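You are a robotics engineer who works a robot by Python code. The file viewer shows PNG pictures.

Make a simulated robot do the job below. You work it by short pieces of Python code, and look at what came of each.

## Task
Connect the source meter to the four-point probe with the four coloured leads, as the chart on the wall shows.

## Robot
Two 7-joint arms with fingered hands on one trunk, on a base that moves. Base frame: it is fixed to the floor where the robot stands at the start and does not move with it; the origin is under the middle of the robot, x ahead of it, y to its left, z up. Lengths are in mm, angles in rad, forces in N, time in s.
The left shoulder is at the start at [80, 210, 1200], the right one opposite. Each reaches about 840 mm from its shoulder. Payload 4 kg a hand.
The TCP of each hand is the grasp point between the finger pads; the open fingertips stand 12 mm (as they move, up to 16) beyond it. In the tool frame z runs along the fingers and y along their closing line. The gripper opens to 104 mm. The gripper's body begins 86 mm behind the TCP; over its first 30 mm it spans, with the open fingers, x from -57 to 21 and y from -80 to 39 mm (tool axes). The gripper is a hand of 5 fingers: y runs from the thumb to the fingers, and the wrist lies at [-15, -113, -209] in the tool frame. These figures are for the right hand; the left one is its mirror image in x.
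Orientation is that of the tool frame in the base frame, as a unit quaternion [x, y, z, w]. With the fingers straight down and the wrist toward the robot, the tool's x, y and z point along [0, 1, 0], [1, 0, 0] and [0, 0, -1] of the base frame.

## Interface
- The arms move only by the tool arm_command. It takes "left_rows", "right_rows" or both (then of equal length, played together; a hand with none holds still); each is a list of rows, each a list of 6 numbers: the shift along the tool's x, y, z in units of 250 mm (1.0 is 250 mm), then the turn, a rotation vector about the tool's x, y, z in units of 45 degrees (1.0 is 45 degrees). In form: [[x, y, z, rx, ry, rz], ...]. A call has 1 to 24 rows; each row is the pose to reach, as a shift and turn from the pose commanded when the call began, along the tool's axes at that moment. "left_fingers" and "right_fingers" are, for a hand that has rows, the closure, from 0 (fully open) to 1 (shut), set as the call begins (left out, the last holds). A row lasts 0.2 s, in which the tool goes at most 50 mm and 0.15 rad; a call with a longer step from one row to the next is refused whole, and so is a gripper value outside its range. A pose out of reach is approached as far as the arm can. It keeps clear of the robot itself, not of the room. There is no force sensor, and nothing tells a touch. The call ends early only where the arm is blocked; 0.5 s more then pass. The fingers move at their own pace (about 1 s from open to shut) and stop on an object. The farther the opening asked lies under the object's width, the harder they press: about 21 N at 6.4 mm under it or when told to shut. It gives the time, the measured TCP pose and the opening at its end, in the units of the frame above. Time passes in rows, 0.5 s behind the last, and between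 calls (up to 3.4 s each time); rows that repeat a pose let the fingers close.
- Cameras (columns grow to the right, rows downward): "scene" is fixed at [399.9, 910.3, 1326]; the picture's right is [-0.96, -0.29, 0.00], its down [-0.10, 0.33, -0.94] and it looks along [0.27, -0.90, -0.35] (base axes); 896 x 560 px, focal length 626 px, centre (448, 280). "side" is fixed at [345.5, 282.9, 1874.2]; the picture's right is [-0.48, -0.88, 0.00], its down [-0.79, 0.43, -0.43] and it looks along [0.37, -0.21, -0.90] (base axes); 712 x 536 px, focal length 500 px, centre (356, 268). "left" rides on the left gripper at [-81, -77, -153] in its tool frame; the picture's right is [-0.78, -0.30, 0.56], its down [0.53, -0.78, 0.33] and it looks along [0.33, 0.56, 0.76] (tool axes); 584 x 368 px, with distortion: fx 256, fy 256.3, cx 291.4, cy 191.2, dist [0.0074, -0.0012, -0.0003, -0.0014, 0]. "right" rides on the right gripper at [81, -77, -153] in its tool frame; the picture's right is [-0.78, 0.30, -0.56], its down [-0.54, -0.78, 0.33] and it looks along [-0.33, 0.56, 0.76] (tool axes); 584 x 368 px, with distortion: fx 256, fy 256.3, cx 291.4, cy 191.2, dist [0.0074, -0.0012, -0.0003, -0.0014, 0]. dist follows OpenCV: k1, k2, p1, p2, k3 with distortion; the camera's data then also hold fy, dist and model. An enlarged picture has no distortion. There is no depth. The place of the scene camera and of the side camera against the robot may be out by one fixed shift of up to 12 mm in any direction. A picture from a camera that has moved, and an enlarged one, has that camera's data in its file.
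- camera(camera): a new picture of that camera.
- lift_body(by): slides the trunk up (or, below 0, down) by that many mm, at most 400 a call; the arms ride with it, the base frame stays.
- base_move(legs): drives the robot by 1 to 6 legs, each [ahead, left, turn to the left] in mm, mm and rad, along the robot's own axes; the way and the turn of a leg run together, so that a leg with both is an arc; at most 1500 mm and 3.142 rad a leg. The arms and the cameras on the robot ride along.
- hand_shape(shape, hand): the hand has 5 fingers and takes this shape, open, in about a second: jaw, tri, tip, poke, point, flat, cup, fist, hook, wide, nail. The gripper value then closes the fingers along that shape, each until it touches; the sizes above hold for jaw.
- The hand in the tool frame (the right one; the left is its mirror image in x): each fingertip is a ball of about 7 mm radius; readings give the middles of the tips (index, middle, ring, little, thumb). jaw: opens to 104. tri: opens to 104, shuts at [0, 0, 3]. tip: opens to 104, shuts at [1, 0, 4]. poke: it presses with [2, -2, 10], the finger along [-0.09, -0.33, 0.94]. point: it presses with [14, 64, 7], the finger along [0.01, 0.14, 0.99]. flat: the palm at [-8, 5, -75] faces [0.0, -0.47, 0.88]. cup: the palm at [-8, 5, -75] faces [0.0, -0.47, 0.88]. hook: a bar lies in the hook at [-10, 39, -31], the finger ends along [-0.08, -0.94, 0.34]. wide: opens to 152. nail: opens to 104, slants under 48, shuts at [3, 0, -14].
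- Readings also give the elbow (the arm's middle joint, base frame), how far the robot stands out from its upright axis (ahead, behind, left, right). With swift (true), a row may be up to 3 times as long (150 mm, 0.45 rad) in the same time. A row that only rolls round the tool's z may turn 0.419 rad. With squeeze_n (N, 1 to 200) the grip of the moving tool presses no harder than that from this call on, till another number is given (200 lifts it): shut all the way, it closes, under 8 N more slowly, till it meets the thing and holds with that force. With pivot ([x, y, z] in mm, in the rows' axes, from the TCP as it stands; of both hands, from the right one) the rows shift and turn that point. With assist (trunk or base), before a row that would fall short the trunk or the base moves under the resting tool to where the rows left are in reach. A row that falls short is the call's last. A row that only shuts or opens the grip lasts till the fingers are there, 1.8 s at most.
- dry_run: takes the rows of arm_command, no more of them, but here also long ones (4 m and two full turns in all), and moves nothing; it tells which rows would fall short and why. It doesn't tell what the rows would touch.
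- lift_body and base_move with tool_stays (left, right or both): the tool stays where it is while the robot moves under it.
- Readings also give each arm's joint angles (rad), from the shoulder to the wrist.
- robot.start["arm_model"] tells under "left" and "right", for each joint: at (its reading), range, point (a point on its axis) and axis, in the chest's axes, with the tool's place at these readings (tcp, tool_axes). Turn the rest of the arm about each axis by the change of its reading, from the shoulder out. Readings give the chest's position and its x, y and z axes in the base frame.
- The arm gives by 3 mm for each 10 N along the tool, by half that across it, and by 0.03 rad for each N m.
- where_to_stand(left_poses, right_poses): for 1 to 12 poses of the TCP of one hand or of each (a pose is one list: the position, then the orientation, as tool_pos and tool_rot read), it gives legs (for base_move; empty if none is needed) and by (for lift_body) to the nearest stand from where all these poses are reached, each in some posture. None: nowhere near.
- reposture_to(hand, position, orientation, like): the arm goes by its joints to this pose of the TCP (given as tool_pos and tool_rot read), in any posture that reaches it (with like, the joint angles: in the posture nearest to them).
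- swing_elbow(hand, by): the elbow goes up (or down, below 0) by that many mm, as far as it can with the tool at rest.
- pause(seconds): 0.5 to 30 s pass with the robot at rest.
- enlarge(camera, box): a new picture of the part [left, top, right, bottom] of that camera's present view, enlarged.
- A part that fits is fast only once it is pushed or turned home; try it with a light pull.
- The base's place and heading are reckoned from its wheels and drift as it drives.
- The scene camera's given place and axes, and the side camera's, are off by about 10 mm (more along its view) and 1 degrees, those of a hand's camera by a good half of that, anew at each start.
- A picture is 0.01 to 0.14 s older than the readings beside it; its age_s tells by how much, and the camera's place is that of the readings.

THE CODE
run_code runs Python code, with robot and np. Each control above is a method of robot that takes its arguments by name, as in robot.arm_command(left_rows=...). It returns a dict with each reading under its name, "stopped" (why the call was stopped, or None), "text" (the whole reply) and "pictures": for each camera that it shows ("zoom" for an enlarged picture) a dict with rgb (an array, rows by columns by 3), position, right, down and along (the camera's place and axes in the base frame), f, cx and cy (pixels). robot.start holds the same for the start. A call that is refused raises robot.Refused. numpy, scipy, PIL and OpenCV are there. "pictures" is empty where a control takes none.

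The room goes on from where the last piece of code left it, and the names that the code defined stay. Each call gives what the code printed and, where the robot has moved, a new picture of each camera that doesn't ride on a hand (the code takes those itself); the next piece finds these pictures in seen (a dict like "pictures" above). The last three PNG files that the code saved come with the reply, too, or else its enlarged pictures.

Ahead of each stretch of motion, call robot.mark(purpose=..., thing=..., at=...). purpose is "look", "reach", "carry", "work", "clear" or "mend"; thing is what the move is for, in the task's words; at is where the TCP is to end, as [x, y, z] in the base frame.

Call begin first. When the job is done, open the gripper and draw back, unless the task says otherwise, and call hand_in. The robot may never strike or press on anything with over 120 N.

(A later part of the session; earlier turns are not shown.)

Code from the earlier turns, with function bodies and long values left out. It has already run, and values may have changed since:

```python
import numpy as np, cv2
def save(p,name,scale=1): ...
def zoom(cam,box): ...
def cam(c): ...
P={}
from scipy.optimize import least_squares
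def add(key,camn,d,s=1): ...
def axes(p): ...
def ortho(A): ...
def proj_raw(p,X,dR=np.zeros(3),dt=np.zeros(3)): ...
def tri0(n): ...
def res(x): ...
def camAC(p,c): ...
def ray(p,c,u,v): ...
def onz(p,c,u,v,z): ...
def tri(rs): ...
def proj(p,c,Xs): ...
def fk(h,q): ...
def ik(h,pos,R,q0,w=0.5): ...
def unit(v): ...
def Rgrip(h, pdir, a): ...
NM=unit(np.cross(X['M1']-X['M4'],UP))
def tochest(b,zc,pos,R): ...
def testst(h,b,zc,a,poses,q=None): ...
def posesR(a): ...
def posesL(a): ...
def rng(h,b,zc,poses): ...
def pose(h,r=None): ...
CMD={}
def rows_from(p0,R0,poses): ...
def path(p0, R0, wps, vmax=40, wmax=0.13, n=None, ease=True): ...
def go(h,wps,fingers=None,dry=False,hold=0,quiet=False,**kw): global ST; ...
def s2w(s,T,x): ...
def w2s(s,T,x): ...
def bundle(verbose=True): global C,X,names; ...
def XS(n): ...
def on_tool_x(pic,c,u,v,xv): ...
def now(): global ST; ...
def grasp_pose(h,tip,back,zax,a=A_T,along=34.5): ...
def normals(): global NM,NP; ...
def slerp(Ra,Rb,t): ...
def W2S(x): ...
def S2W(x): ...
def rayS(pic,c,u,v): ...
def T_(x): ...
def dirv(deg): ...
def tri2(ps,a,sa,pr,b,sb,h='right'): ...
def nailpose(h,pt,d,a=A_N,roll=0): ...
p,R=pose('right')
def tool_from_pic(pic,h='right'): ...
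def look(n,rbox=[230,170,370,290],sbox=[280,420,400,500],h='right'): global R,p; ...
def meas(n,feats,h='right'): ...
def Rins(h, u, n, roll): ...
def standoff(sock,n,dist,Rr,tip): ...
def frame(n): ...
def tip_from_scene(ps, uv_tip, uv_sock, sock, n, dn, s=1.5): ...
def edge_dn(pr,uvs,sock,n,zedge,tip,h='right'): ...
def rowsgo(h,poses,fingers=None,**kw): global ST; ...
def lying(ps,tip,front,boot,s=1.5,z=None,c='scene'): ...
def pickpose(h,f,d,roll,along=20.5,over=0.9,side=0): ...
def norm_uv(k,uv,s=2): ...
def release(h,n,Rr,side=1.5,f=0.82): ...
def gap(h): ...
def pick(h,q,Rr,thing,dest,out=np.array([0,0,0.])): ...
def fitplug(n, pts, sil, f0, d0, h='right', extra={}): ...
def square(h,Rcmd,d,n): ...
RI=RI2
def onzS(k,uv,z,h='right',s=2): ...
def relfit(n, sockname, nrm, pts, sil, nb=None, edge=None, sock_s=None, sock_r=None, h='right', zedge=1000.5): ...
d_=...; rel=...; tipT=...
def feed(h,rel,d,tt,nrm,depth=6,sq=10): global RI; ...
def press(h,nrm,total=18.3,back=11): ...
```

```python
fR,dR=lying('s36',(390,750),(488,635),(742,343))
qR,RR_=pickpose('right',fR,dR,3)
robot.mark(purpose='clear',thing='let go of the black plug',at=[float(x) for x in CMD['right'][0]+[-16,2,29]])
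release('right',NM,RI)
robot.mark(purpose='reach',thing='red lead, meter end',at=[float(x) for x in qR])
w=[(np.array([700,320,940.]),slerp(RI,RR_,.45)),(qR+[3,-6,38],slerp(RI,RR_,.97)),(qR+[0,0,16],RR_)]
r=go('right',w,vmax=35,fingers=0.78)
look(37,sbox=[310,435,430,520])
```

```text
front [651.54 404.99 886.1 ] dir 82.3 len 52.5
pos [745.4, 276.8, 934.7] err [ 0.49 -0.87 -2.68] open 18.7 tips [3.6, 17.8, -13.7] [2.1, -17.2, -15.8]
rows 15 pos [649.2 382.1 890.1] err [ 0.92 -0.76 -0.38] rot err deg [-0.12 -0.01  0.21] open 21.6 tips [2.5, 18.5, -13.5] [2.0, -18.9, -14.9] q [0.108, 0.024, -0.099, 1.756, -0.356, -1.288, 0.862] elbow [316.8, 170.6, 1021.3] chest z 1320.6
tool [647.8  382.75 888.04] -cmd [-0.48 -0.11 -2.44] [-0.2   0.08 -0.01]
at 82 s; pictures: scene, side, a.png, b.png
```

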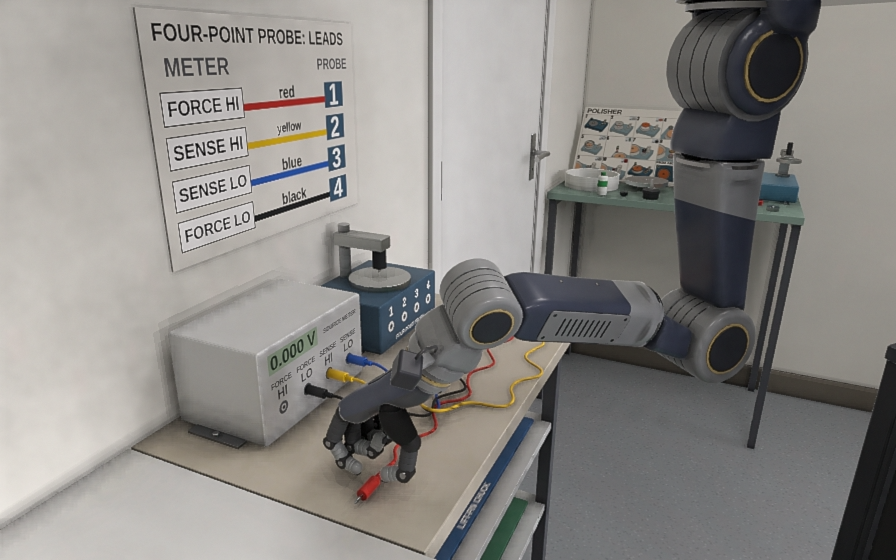

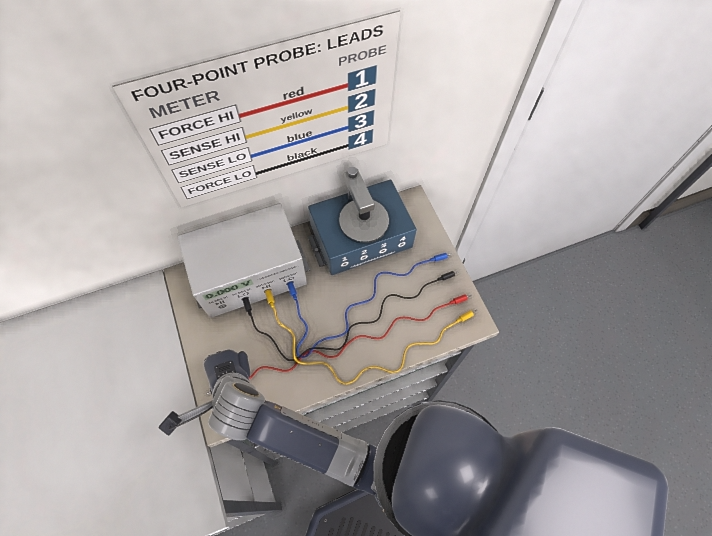

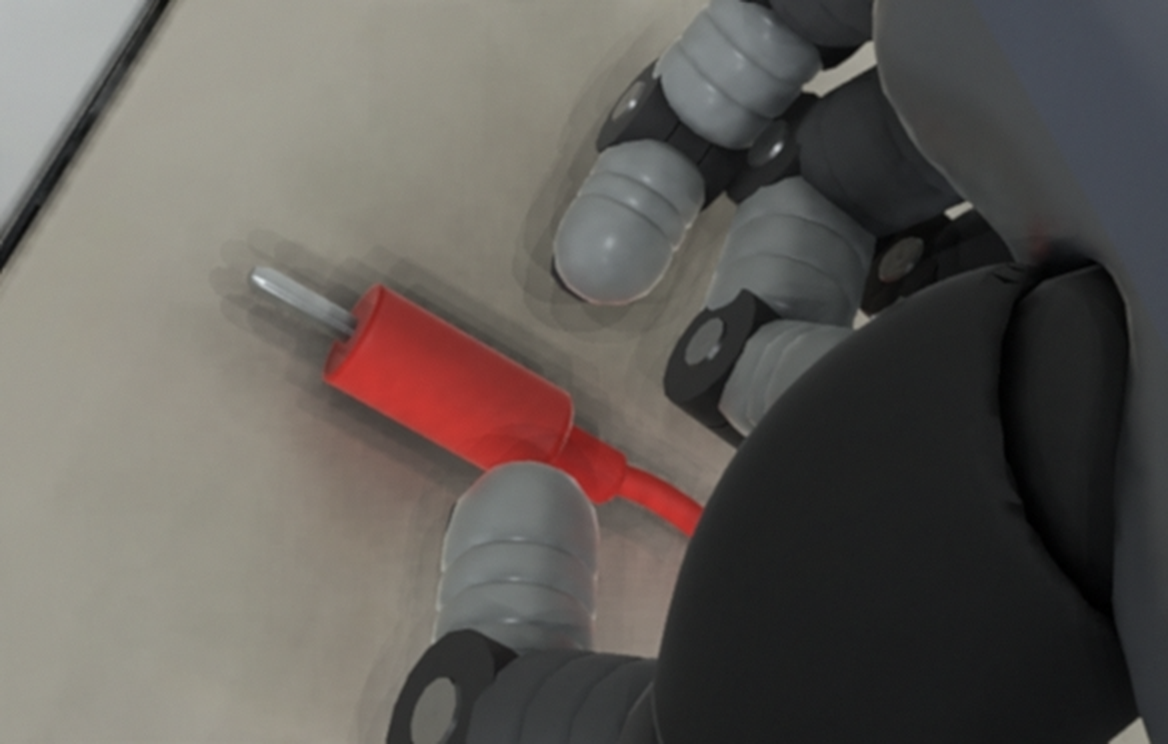

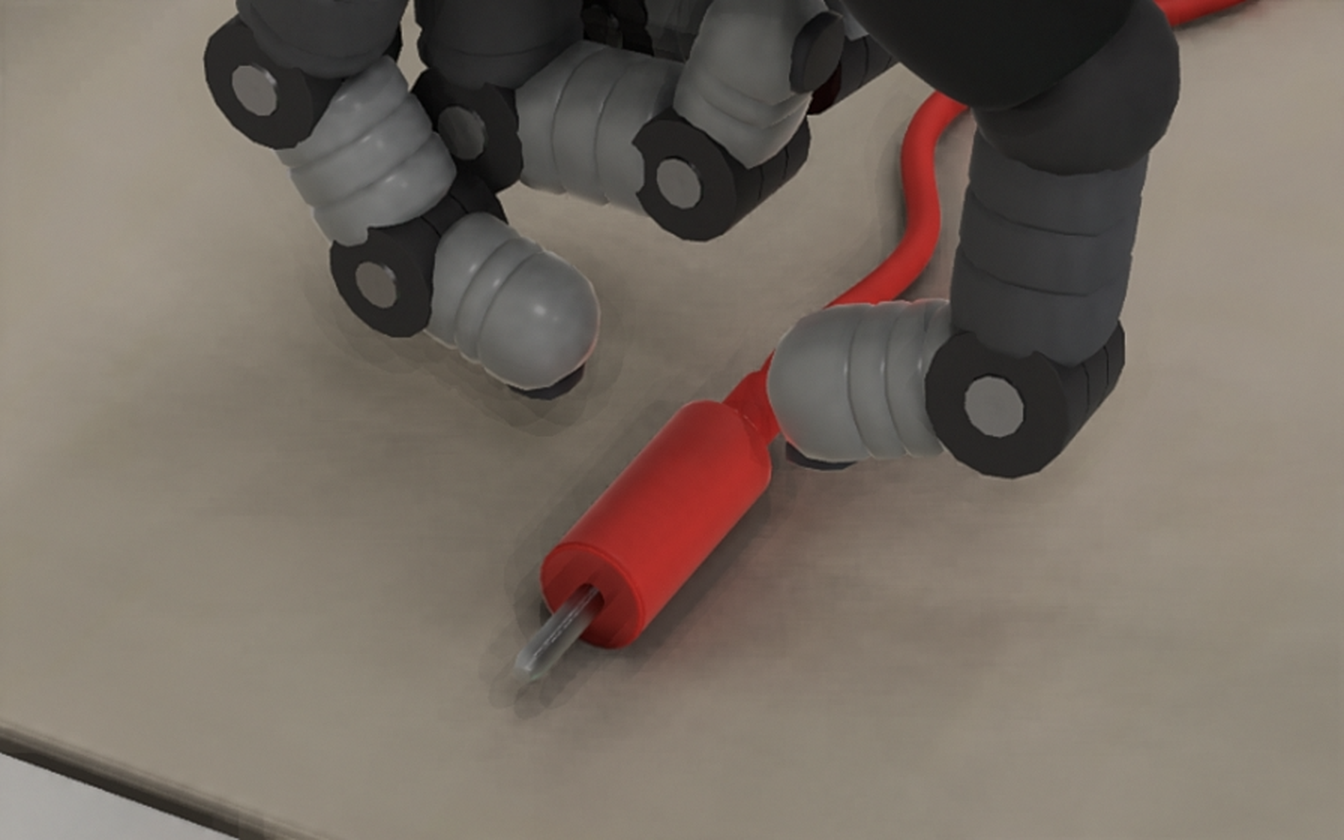

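```python
qR=qR-1.8*dR
ok=pick('right',qR,RR_,'red lead, meter end, to FORCE HI',XS('M1')-20*NM,np.array([4,-3,0.]))
look(38,sbox=[305,425,425,510])
```

```text
pos [647.7, 380.2, 872.9] err [-0.34 -0.87 -1.58] open 8.1 tips [3.8, 9.9, -13.8] [3.5, -13.1, -14.8]
gap 23.0
tool [652.  377.3 897.3] -cmd [-0.03 -0.77 -2.18] [-0.25 -0.02  0.08]
at 86 s; pictures: scene, side, a.png, b.png
```

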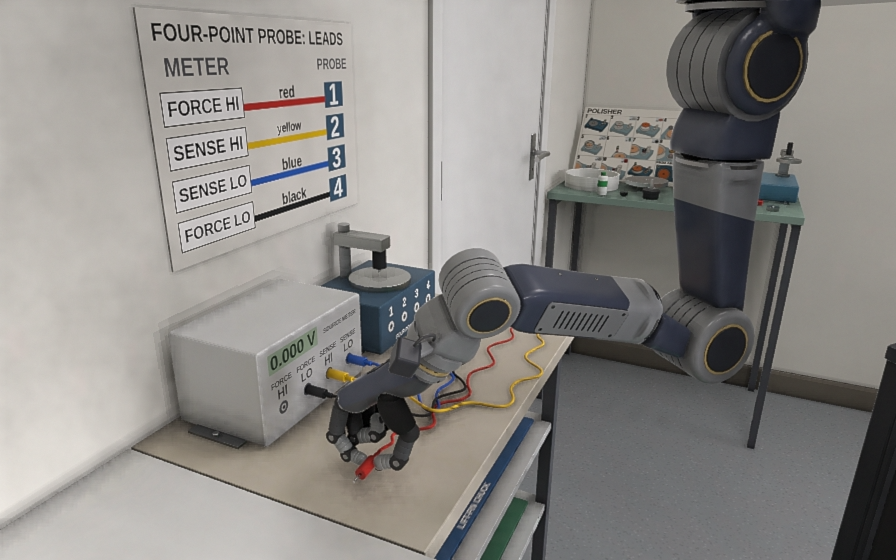

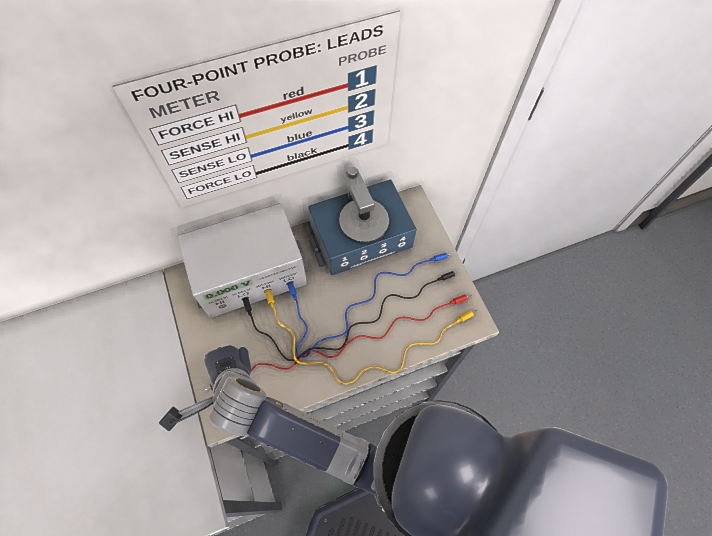

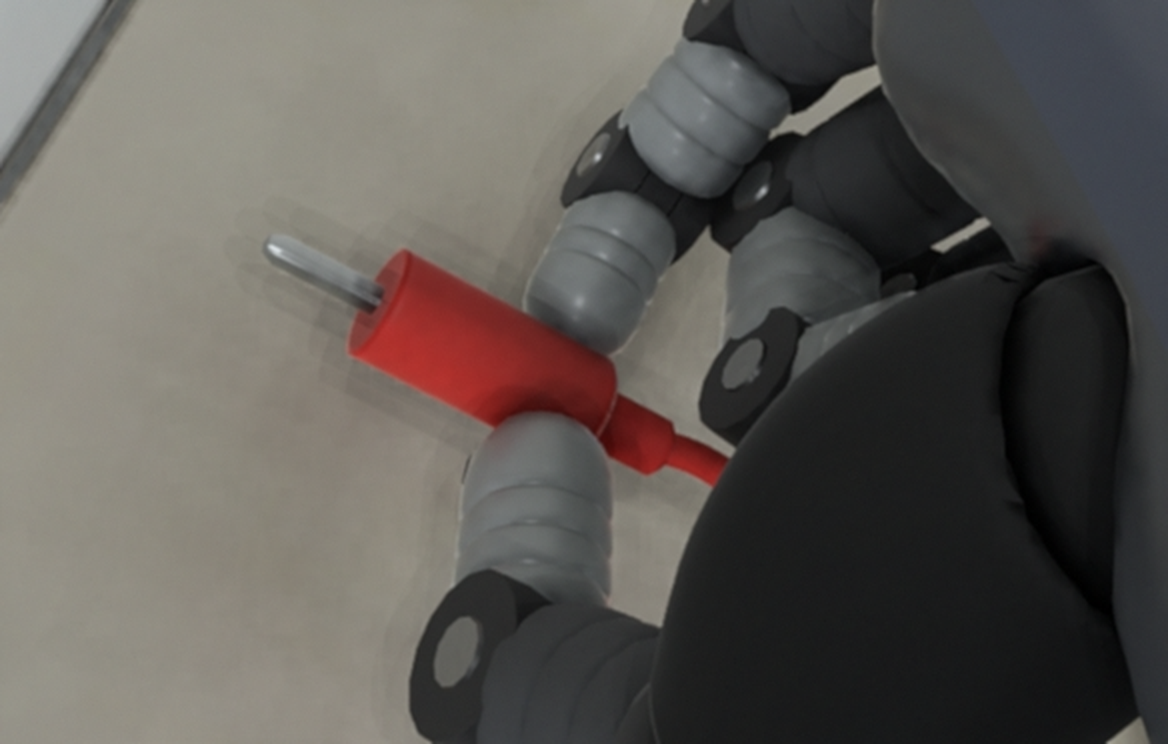

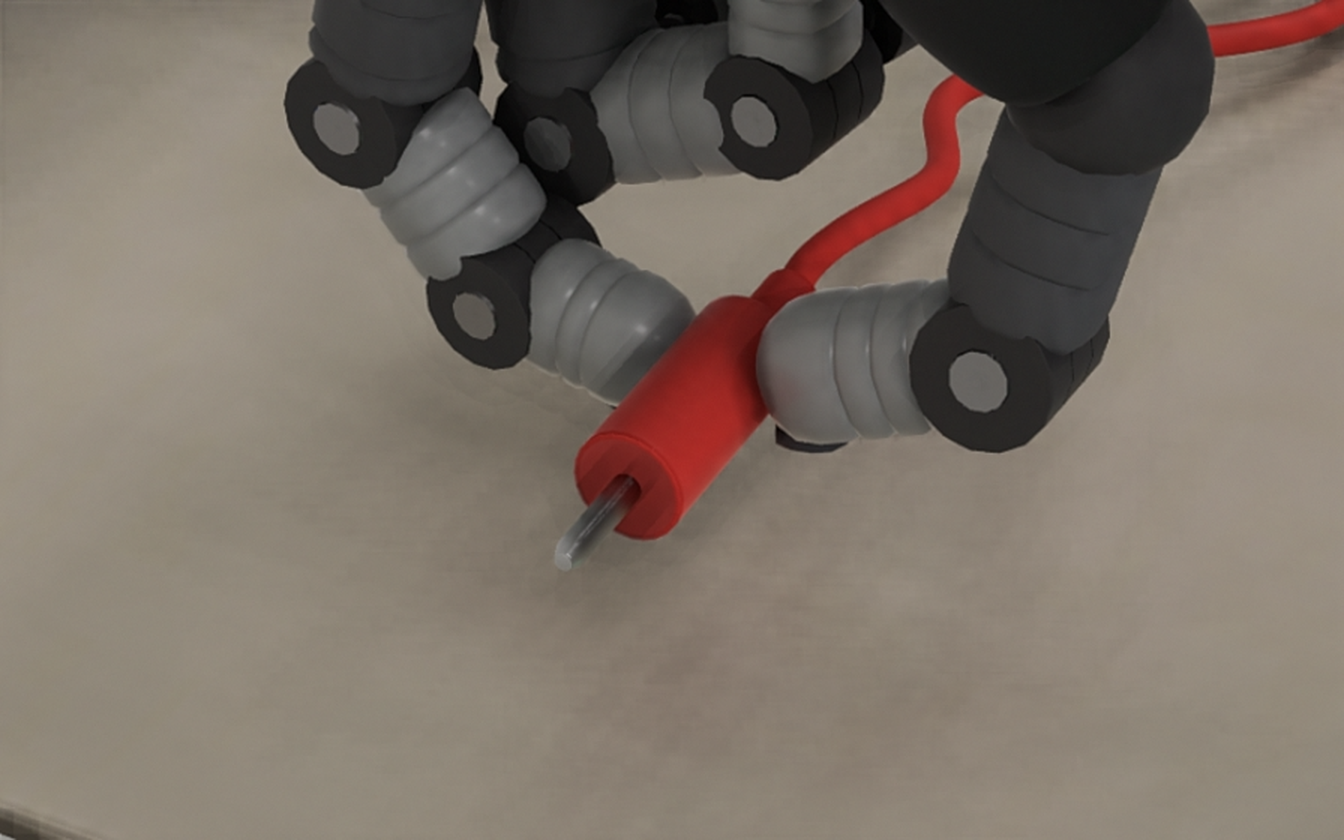

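```python
f_,d_=fitplug(38,{'s':dict(tip=(561,564),front=(629,485),boot=(793,283)),'r':dict(tip=(264,244),front=(378,302),boot=(666,449))},{'s':[(590,442),(705,307),(680,519),(764,420)],'r':[(413,253),(606,357),(354,356),(490,428)]},p+R@[24,0,-7],R@[1,0,.1])
tipT=T_(f_+13.6*d_);uT=R.T@d_
RI=Rins('right',uT,NM,8)
qs=standoff(XS('M1'),NM,33,RI,tipT);print(qs)
w=[(np.array([676,358,920.]),slerp(RR_,RI,.4)),(qs+[-12,6,12],slerp(RR_,RI,.88)),(qs,RI)]
print(go('right',w+[(qs+55*NM,RI)],dry=True))
r=go('right',w,vmax=30,fingers=1.0,squeeze_n=10)
look(39,rbox=[170,130,340,270],sbox=[260,368,360,443])
```

```text
fit rms 1.25 r 6.47 front [655.04 399.66 907.61] dir [0.103, 0.995, -0.003] tool tip [37.11 -0.66 -5.91] u [0.992, -0.024, 0.122]
[723.98 329.   906.88]
every row is in reach
right fingertips at the last pose, as now bent (base frame): [[778.0, 308.0, 919.0], [762.0, 318.0, 961.0], [745.0, 322.0, 967.0], [733.0, 325.0, 970.0], [781.0, 330.0, 923.0]]
rows 13 pos [724.1 328.  906.3] err [ 0.12 -1.   -0.58] rot err deg [-0.13  0.13 -0.01] open 6.3 tips [4.5, 8.2, -14.6] [3.5, -13.1, -14.8] q [0.068, 0.583, 0.099, 1.152, -0.539, -1.958, 2.183] elbow [444.3, 271.9, 1057.3] chest z 1319.4
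tool [723.36 328.49 906.41] -cmd [-0.62 -0.5  -0.47] [ 0.13  0.22 -0.01]
at 89 s; pictures: scene, side, a.png, b.png
```

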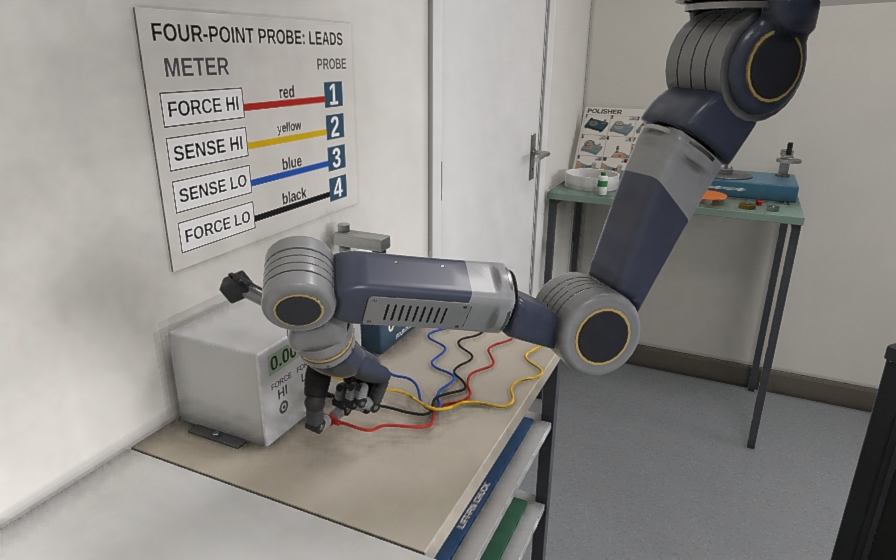

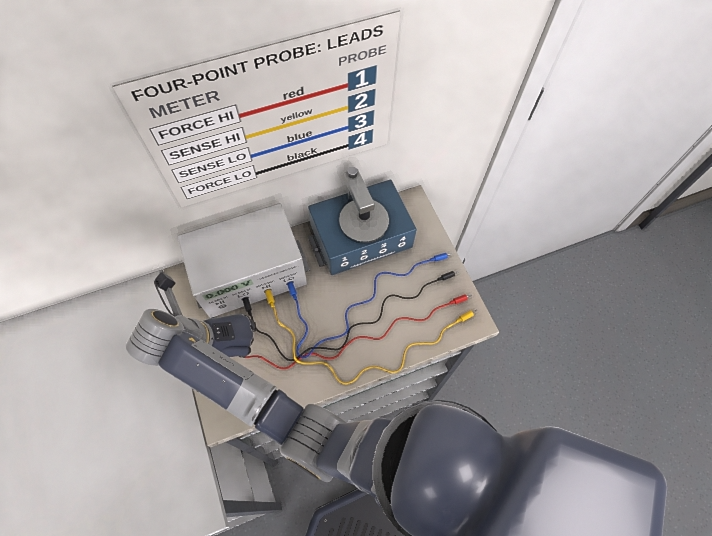

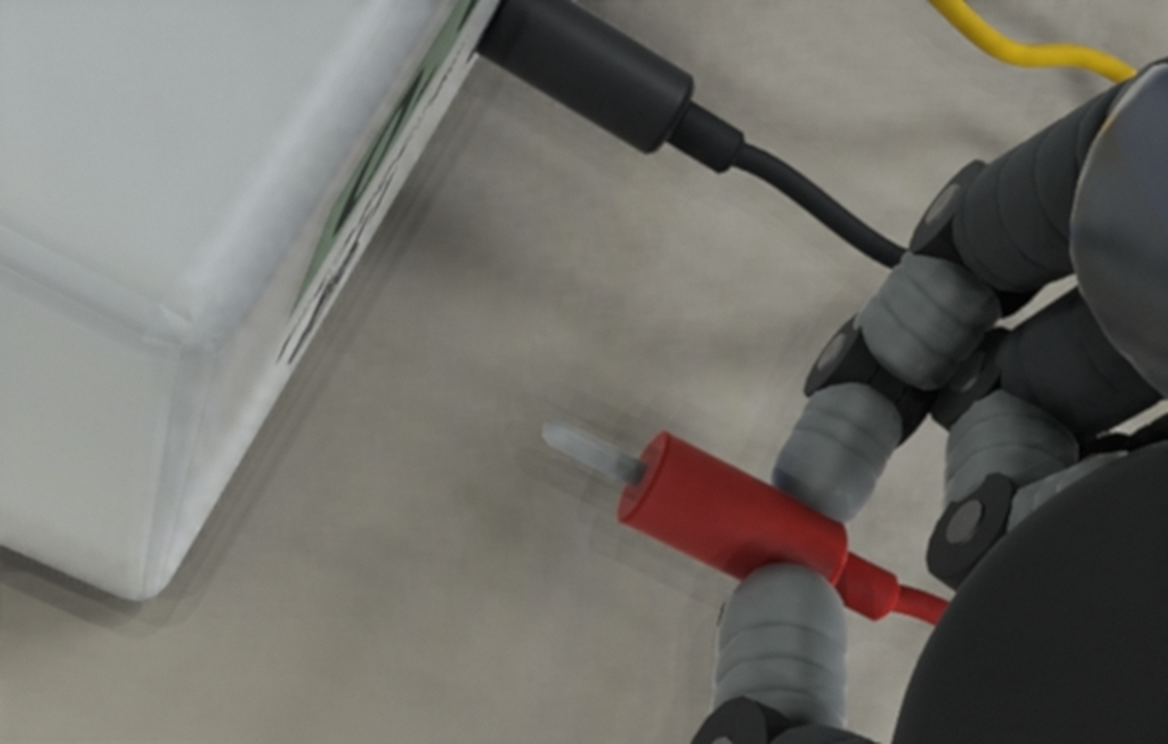

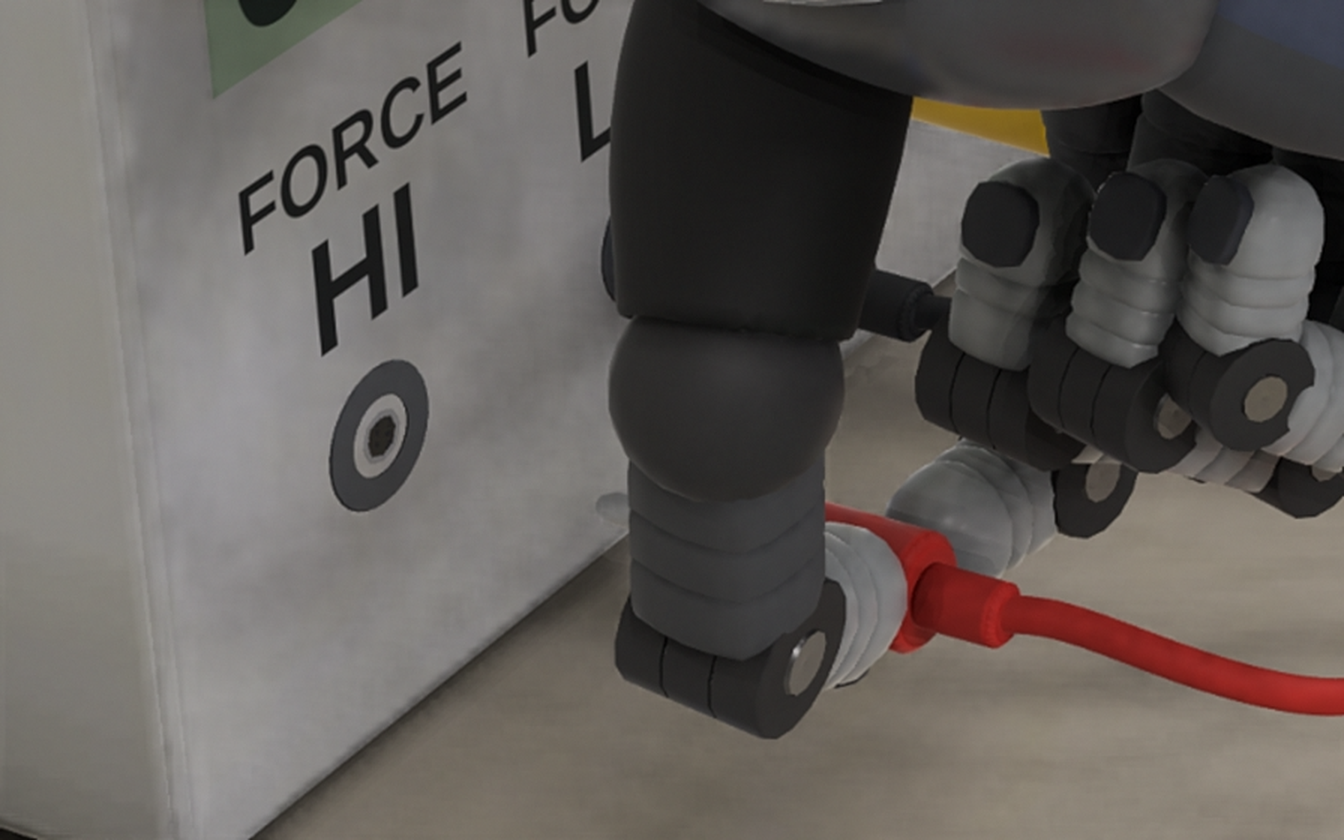

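```python
rel,d_,tipT=relfit(39,'M1',NM,{'s':dict(tip=(595,506),boot=(1007,615)),'r':dict(tip=(542,431),front=(642,477),boot=(888,597))},{'r':[(672,434),(770,484),(838,521),(622,522),(738,579)],'s':[(830,504),(925,529)]},nb=('M2',dict(rear=(670,117),boot=(733,152)),[(580,5),(688,75),(482,55),(643,151)]),sock_s=(379,435),sock_r=(324,303))
def approach(h,rel,d,tt,nrm,to=-3,bias=(0,0,0)):
    global RI
    Fm=frame(nrm);c0,R0=CMD[h];RI=square(h,R0,d,nrm);tp=c0+R0@tt+Fm.T@(np.array([to,0,0])-rel+bias)
    return go(h,[(tp-RI@tt,RI)],vmax=9)
if np.abs(rel[1:]).max()<3.5:
    approach('right',rel,d_,tipT,NM,bias=(0,0,.5))
    look(40,rbox=[250,150,340,260],sbox=[260,368,360,443])
```

```text
rms 0.68 tip (n,t,z) [-30.28   1.17  -0.16] +- [0.3  0.34 0.42] yaw,pitch deg [ 1.07 -0.18] cam off [1.59 0.53 0.32] tool tip [38.81 -1.74 -5.7 ] u [0.991, -0.043, 0.123]
rows 4 pos [749.6 323.4 905.8] err [-1.34 -1.1  -1.63] rot err deg [-0.08 -0.09  0.11] open 6.3 tips [4.5, 8.2, -14.6] [3.5, -13.1, -14.8] q [0.106, 0.653, 0.106, 1.049, -0.55, -1.909, 2.182] elbow [461.5, 274.8, 1070.3] chest z 1319.4
tool [750.03 322.8  905.54] -cmd [-0.9  -1.7  -1.88] [ 0.12 -0.09  0.17]
at 90 s; pictures: scene, side, a.png, b.png
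```

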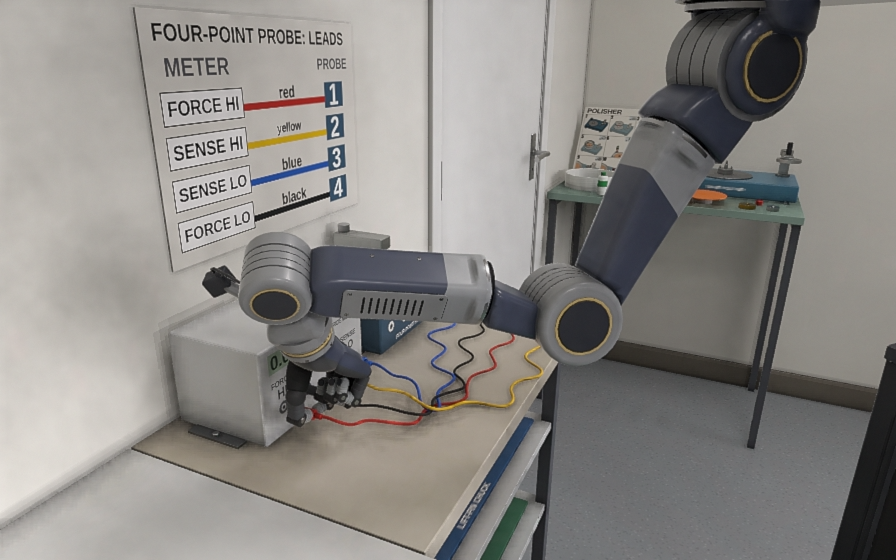

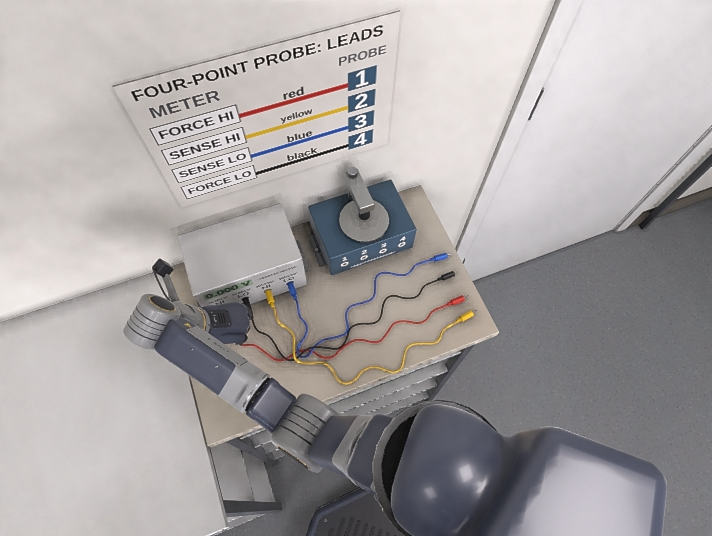

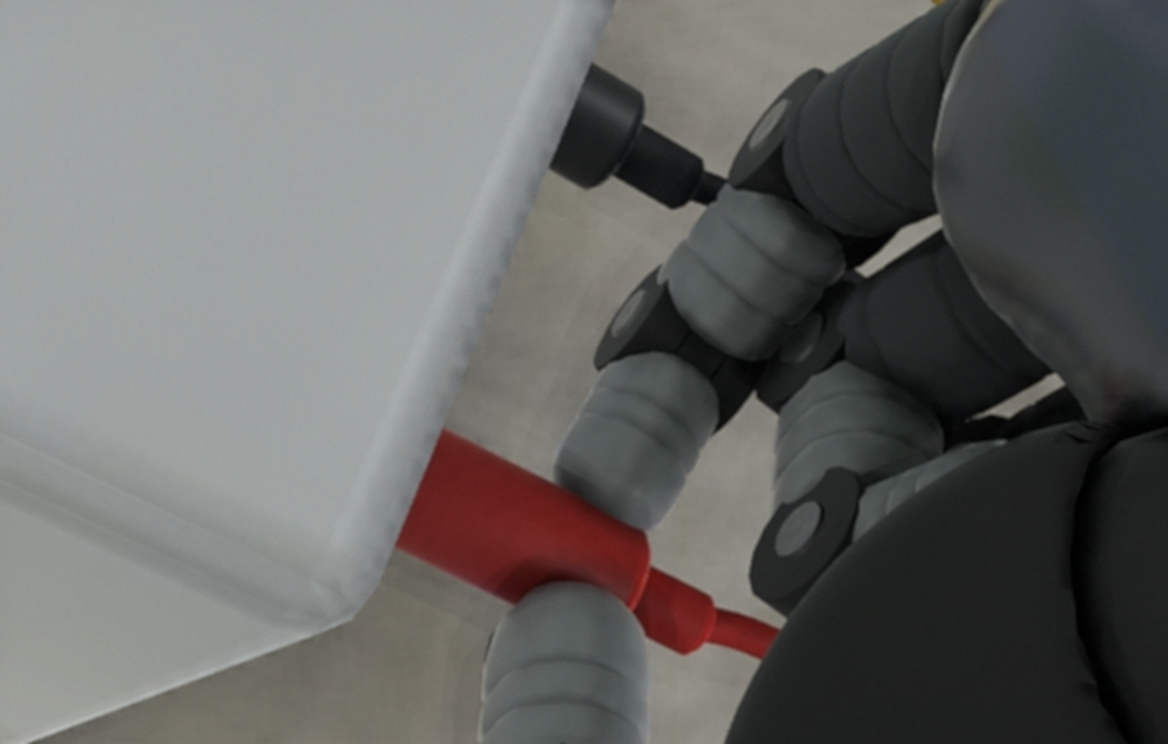

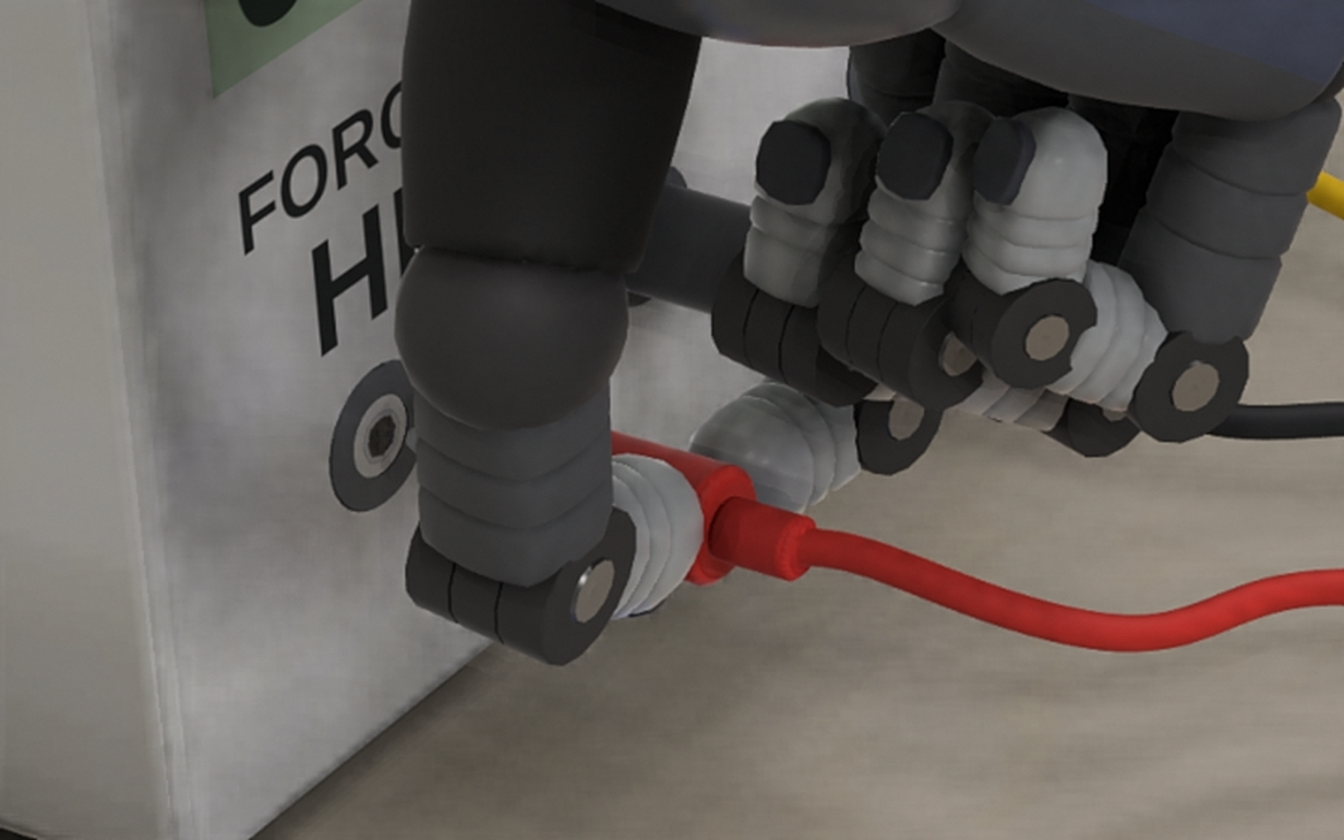

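```python
rel,d_,tipT=relfit(40,'M1',NM,{'s':dict(tip=(404,439),boot=(803,547)),'r':dict(boot=(703,627))},{'r':[(445,430),(552,484),(640,530),(398,546),(512,603)],'s':[(613,433),(730,464)]},nb=('M2',dict(rear=(622,147),boot=(692,186)),[(594,64),(636,89),(551,166),(582,185)]),edge=[(615,0),(443,429),(398,546)],sock_s=(379,435))
for dn in (-2.5,-3,-3.5,-4): print(tip_from_scene('s40',(404,439),(379,435),XS('M1'),NM,dn))
if np.abs(rel[1:]).max()<1.8 and -5<rel[0]<-1.5:
    robot.mark(purpose='work',thing='press the red plug into FORCE HI',at=[float(x) for x in CMD['right'][0]+17*NM])
    feed('right',rel,d_,tipT,NM)
    look(41,rbox=[250,150,340,260],sbox=[260,368,360,443])
```

```text
rms 0.6 tip (n,t,z) [-3.21 -0.94 -0.29] +- [0.39 0.49 0.49] yaw,pitch deg [-0.32 -0.84] cam off [1.44 0.92 1.4 ] tool tip [38.88 -1.47 -5.07] u [0.989, -0.031, 0.142]
[-2.5  -1.07 -0.43]
[-3.   -0.5   0.02]
[-3.5   0.08  0.47]
[-4.    0.66  0.92]
pos [757.6, 322.4, 904.9] err [-2.7  -1.43 -2.26] open 6.3 tips [4.5, 8.2, -14.6] [2.5, -12.7, -15.0]
tool [759.32 323.62 907.29] -cmd [-0.97 -0.2   0.13] [ 0.28  0.4  -0.08]
at 92 s; pictures: scene, side, a.png, b.png
```

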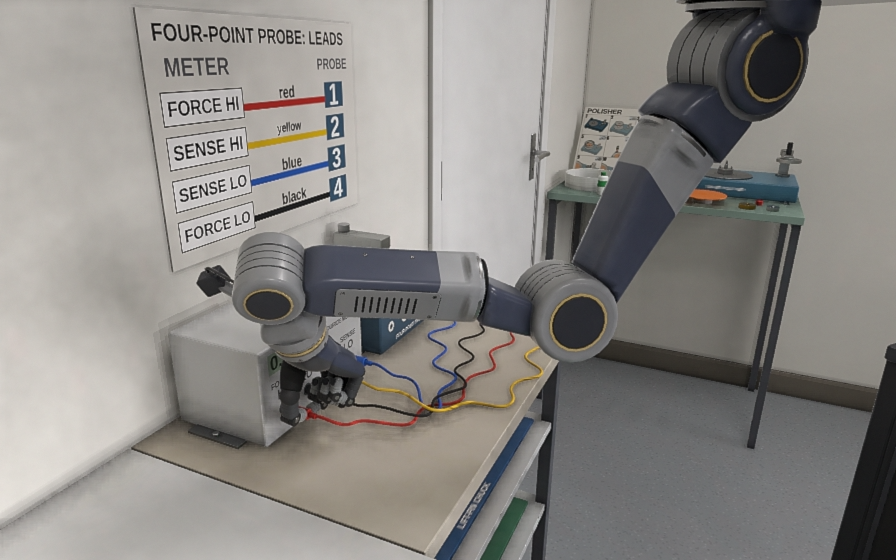

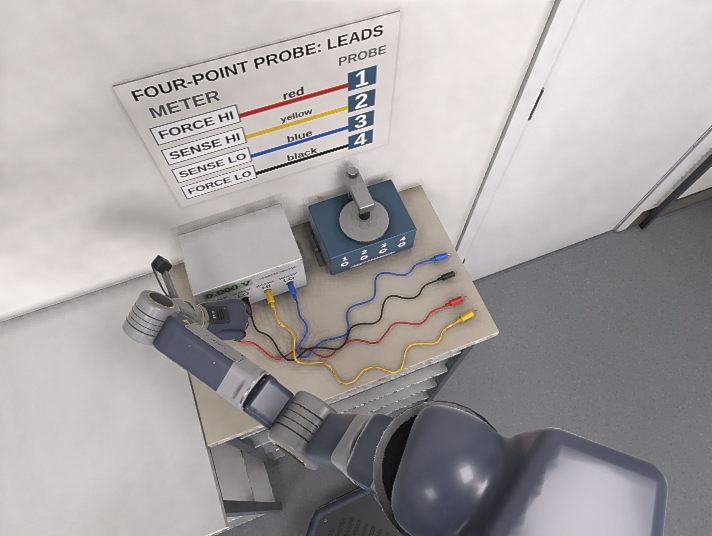

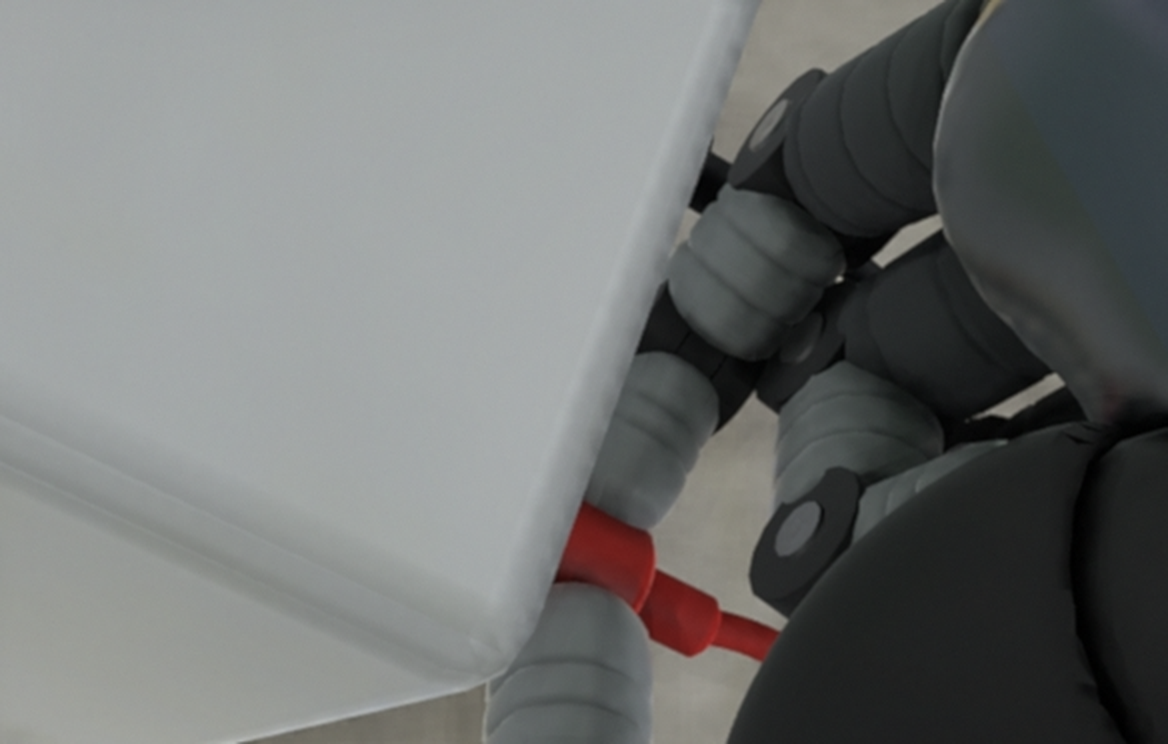

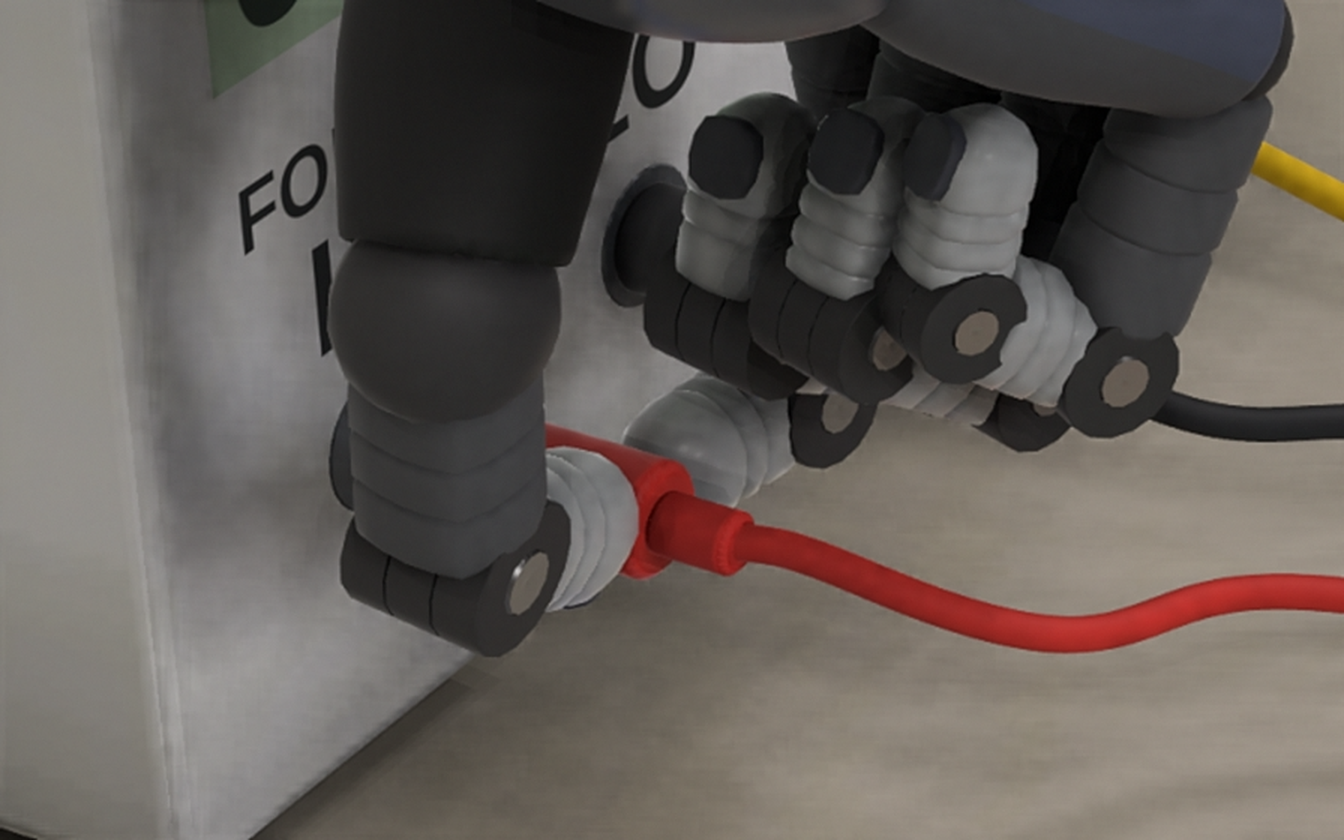

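```python
press('right',NM,total=17.8)
look(42,rbox=[250,150,340,260],sbox=[260,368,360,443])
print(proj(P['s42'],'scene',S2W(XS('M1')-37.3*NM))*1.5)
P['d42']=zoom('side',[280,225,500,390]);save(P['d42'],'c.png',2)
```

```text
pos [768.9, 322.3, 904.8] err [ 1.88 -0.52 -2.36] open 5.4 tips [4.5, 8.7, -12.9] [3.1, -11.8, -15.6]
tool [767.56 321.16 904.86] -cmd [ 0.54 -1.66 -2.31] [ 0.28  0.04 -0.28]
[[658.54 515.56]]
at 95 s; pictures: scene, side, a.png, b.png, c.png
```

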